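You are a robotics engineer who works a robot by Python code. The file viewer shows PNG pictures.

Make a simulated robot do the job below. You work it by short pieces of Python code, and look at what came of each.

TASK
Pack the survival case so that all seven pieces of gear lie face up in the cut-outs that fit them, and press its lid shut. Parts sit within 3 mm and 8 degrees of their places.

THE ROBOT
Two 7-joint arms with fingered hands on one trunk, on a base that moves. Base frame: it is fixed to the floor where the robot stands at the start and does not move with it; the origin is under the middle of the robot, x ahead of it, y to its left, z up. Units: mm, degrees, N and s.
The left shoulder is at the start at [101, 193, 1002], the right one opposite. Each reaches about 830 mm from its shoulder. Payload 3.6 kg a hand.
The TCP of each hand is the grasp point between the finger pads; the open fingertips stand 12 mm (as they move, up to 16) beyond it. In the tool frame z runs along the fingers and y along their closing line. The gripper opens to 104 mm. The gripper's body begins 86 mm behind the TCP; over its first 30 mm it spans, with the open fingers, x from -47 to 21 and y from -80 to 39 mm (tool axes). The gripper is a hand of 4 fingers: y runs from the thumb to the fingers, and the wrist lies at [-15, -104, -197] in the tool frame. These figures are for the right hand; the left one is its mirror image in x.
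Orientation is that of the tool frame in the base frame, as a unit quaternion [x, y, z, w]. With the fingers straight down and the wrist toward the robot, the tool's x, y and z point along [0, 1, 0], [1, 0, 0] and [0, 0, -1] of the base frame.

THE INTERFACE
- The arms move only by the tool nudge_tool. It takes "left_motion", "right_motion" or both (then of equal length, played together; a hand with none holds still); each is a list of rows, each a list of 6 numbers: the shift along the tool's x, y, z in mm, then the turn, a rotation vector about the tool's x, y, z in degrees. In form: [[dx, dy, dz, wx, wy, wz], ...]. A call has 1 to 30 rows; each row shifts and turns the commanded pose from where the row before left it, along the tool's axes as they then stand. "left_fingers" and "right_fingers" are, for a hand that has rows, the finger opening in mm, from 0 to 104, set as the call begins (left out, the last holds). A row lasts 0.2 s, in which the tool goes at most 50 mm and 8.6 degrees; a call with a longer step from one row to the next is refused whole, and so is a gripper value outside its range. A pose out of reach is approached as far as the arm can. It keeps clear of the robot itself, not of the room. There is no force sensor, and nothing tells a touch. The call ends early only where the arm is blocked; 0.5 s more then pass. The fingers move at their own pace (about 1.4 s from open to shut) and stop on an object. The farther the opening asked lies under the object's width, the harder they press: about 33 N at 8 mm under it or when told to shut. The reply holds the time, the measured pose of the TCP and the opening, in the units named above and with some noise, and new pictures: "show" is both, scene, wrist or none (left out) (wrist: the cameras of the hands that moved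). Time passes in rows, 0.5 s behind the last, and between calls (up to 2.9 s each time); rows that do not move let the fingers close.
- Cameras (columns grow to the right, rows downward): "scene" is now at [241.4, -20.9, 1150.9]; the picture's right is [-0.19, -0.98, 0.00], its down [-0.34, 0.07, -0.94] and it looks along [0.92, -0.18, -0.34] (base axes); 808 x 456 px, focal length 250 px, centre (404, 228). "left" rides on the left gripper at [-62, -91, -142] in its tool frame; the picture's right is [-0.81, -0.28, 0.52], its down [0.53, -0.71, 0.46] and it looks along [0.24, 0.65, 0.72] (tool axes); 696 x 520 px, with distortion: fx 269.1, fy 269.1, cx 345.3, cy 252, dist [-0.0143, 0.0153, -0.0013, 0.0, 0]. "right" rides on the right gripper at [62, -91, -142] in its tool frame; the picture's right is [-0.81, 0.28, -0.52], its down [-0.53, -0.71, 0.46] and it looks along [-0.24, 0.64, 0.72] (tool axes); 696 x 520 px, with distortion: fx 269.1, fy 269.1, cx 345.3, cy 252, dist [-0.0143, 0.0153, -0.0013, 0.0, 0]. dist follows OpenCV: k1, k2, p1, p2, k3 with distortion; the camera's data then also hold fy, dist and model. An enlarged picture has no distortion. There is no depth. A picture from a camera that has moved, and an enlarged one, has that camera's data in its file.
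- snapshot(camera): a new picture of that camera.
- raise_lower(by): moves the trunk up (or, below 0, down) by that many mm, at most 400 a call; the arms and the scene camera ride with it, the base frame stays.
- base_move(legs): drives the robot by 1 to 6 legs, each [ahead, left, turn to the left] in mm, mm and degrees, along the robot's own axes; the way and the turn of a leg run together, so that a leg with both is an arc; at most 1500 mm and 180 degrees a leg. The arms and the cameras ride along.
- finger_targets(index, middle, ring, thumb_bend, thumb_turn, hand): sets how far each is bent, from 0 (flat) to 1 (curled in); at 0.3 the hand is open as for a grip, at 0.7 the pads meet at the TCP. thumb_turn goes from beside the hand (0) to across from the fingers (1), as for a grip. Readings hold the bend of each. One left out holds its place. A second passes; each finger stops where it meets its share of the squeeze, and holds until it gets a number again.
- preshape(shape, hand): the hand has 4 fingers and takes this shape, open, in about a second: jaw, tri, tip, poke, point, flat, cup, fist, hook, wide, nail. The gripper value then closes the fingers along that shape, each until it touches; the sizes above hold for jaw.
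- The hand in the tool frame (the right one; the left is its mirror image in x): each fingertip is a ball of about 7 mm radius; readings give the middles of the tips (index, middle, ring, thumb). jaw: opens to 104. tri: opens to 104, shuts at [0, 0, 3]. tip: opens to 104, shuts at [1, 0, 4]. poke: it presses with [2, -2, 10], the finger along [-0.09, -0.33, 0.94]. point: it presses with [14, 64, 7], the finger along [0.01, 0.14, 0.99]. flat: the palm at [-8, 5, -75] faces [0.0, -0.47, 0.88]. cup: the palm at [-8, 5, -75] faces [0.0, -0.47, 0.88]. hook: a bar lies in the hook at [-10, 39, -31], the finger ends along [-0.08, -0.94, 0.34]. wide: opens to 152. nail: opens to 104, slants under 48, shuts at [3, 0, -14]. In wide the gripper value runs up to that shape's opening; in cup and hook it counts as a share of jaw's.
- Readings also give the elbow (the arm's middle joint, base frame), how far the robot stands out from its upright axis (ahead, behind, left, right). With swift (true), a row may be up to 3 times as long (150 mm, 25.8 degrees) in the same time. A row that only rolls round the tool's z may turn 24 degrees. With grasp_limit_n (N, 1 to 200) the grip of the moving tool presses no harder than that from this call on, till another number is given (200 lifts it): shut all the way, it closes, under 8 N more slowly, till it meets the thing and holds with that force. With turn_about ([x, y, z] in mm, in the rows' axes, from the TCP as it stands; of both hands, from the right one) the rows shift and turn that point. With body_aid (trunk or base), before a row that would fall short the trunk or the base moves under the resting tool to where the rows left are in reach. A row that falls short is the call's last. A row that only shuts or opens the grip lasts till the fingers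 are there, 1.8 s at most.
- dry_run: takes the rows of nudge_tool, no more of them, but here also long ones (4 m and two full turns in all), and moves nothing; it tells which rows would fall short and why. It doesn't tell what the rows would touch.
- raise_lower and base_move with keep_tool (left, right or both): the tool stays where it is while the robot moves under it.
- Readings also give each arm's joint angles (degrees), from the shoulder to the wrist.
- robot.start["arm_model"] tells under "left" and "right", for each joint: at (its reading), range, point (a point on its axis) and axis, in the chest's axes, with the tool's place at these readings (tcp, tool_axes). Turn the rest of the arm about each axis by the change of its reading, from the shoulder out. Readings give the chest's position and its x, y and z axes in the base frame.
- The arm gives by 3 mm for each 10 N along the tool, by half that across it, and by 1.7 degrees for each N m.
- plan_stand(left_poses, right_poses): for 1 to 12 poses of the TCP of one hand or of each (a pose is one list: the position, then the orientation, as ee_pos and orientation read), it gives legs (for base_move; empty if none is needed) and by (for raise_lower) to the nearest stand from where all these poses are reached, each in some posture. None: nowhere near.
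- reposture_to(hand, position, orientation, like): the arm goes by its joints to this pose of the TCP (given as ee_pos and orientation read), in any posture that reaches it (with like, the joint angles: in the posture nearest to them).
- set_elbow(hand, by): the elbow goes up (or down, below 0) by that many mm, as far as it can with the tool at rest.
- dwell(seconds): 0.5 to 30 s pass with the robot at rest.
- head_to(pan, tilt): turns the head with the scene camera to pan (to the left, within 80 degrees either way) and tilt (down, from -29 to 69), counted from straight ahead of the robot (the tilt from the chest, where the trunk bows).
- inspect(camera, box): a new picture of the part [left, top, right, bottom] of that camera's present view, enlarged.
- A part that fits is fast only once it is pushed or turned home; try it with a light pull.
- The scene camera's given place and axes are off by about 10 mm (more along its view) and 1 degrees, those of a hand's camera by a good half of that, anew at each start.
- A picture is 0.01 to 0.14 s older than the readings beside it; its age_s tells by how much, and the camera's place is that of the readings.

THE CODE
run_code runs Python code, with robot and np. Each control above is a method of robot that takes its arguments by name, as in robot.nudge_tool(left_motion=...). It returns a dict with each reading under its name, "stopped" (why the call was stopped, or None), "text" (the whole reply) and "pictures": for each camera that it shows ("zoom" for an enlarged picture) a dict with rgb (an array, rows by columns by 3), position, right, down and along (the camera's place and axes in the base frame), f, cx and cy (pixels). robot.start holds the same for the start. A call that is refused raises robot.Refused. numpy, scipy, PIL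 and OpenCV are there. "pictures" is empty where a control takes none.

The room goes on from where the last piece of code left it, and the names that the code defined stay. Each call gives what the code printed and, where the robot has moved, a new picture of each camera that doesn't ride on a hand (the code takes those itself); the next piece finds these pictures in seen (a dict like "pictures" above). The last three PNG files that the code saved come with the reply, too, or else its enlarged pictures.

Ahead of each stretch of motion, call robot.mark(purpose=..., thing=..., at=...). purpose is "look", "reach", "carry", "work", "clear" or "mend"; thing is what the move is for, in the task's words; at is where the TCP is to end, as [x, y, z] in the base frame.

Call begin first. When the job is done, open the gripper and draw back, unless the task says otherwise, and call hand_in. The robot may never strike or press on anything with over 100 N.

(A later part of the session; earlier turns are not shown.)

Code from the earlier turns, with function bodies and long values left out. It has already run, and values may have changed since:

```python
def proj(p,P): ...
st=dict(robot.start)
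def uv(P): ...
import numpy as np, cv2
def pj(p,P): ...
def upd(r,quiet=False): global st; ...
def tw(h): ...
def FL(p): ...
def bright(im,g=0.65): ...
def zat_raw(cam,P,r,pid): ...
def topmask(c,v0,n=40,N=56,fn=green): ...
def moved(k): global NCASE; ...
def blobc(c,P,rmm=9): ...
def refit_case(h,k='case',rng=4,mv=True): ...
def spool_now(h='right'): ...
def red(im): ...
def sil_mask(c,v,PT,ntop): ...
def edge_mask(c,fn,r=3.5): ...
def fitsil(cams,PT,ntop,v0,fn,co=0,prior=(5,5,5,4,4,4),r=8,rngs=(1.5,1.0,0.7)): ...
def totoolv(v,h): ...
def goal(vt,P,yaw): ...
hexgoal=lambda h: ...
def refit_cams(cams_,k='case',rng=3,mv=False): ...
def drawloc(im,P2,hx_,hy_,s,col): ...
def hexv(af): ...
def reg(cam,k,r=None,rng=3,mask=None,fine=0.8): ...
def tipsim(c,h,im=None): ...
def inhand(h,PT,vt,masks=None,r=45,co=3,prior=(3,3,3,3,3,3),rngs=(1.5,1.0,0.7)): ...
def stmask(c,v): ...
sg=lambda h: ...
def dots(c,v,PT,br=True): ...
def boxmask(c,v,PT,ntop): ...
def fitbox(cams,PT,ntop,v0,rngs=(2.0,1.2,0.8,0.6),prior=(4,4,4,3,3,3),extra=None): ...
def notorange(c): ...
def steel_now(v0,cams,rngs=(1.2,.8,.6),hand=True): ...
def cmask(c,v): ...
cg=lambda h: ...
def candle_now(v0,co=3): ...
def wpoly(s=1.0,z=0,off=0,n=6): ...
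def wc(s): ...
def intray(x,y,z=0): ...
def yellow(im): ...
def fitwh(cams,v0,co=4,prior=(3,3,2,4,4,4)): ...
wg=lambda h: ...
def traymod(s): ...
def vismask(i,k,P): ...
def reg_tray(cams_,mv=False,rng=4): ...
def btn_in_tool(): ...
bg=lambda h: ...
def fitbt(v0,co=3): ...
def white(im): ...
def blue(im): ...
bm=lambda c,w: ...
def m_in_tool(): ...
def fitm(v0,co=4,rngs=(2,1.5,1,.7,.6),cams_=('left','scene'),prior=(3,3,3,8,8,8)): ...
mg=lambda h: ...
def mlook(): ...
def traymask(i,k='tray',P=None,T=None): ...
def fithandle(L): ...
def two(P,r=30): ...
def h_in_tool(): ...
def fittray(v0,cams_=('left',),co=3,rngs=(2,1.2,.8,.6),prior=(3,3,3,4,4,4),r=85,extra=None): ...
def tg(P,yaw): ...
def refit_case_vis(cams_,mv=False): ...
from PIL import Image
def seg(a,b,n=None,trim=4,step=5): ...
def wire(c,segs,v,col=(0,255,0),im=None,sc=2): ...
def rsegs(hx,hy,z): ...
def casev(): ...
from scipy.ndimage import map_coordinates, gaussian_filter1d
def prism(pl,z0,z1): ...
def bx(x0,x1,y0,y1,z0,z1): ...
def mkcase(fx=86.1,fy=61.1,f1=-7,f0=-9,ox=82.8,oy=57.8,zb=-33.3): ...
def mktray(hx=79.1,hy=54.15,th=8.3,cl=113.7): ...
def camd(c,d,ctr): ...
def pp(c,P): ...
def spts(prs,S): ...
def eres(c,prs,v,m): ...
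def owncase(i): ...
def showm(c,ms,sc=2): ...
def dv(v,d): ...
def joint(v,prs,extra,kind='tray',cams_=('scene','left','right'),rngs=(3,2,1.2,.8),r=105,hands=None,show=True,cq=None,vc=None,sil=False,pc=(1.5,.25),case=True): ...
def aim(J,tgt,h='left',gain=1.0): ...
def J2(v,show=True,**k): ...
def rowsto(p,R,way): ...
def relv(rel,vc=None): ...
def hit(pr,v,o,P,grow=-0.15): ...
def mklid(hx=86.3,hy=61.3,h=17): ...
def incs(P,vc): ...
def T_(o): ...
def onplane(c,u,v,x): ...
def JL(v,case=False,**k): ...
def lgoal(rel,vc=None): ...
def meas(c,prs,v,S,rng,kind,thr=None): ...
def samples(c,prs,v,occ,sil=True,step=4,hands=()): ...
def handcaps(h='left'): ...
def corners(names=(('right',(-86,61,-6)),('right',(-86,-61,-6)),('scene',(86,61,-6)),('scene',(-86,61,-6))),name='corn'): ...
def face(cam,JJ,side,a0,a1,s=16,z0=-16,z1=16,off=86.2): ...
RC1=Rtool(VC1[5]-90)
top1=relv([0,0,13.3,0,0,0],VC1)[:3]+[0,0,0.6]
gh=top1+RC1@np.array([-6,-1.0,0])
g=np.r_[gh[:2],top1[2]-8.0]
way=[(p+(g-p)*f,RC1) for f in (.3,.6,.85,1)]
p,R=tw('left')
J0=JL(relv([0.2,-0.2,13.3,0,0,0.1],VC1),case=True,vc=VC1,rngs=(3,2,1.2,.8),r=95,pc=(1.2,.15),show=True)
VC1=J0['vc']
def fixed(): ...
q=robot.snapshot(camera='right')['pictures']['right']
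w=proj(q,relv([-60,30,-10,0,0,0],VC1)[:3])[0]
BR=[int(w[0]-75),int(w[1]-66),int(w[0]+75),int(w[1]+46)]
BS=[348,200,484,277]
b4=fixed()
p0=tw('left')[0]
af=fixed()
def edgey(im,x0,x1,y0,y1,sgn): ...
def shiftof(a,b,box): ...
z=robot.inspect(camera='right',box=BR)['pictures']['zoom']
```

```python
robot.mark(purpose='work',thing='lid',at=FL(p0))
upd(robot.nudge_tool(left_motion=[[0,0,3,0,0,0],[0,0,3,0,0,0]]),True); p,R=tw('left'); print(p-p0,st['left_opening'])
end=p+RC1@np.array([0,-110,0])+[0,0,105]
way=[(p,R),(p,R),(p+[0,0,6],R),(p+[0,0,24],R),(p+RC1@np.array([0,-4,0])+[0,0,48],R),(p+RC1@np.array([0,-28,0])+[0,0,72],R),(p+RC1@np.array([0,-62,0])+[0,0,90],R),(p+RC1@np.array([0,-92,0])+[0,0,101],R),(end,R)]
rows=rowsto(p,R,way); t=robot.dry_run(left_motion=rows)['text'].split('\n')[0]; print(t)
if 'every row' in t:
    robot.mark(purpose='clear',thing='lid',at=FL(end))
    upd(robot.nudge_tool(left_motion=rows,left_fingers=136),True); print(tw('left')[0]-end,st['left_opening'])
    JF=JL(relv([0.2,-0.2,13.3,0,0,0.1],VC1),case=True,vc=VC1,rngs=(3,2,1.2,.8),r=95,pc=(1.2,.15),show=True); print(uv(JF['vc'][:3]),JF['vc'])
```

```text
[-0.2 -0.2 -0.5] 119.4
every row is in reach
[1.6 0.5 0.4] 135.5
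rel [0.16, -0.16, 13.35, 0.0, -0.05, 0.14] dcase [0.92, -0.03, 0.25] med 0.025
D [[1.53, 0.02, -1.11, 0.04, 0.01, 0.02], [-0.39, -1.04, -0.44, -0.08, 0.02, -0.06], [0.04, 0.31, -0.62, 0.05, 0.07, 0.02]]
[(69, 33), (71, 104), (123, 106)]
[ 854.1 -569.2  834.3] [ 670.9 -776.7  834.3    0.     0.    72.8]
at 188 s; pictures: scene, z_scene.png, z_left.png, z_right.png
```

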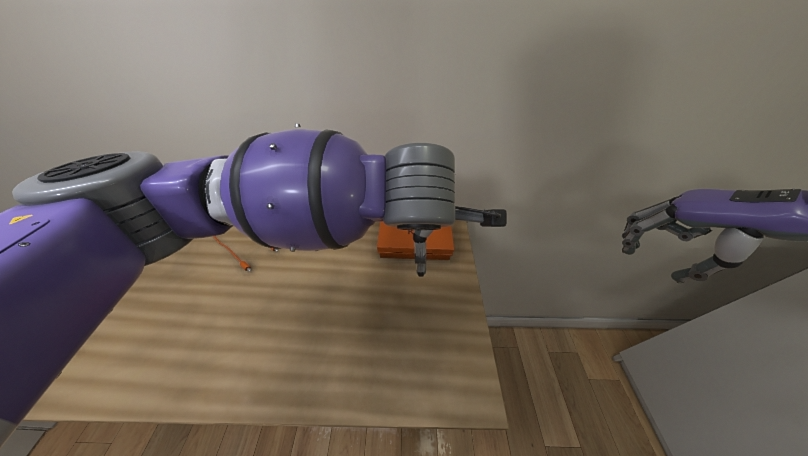

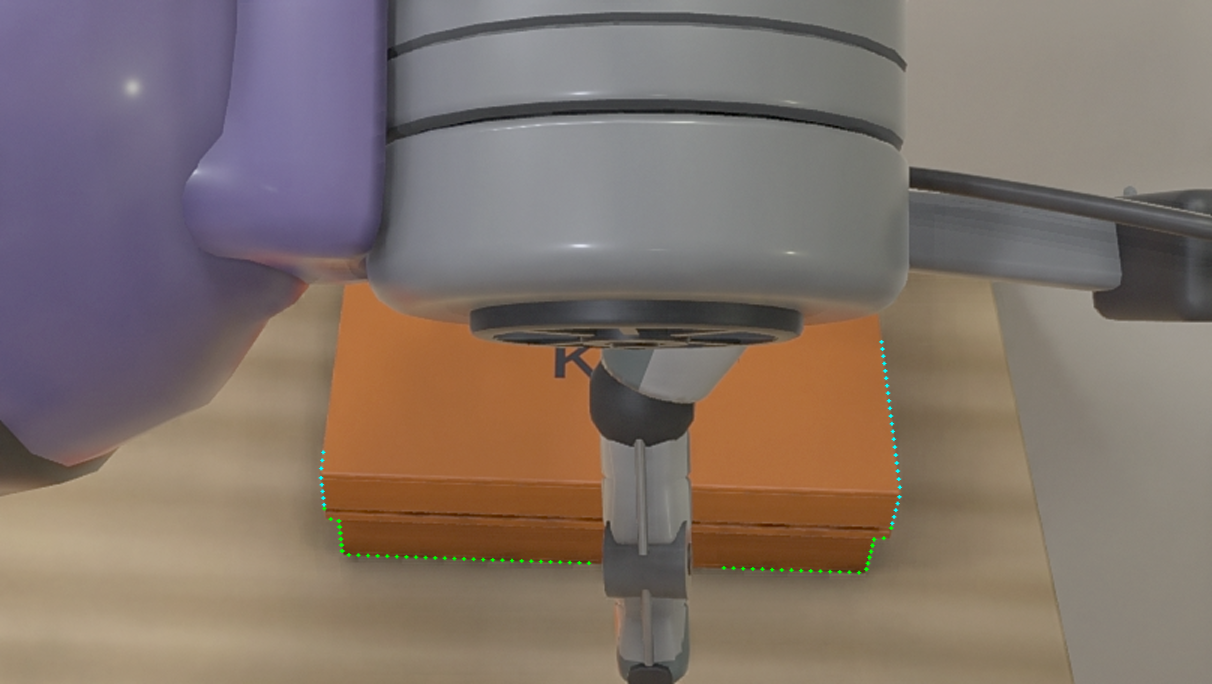

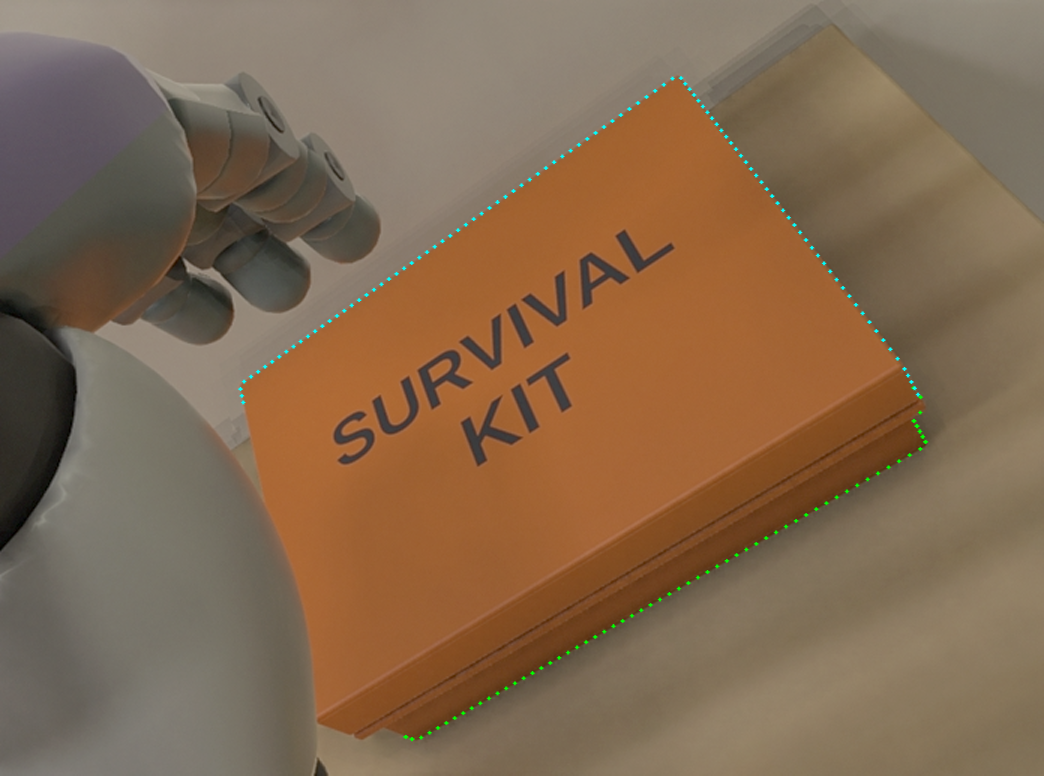

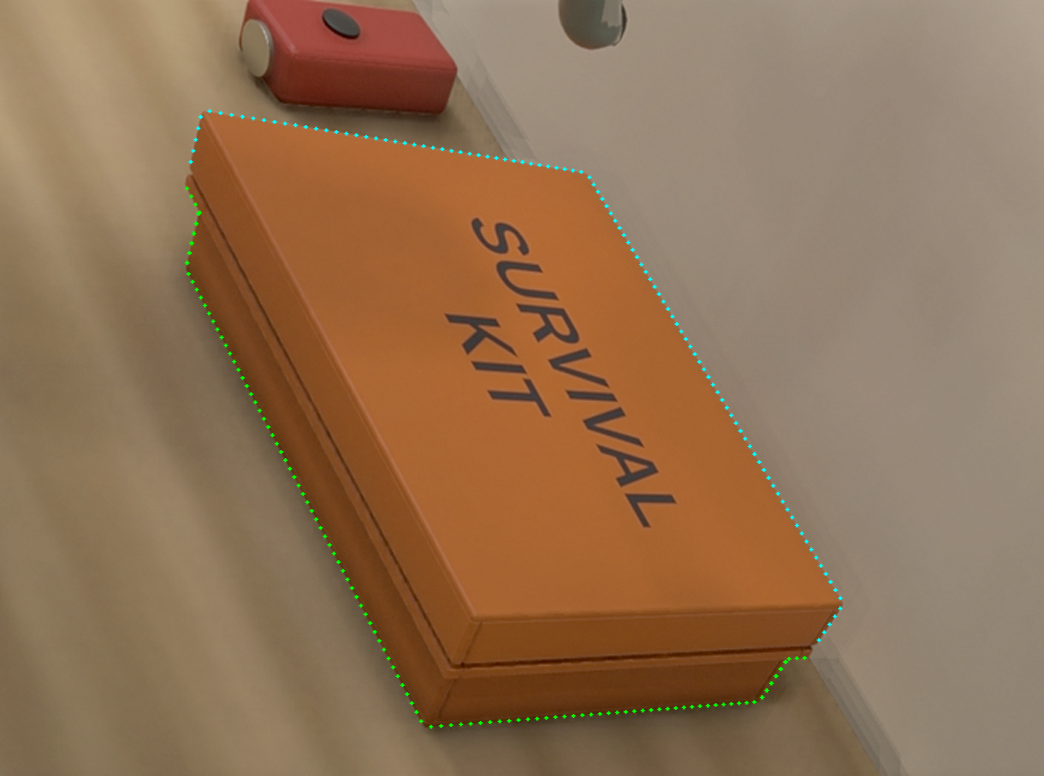

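Request:
hand_in()

```text
Handed in.
```

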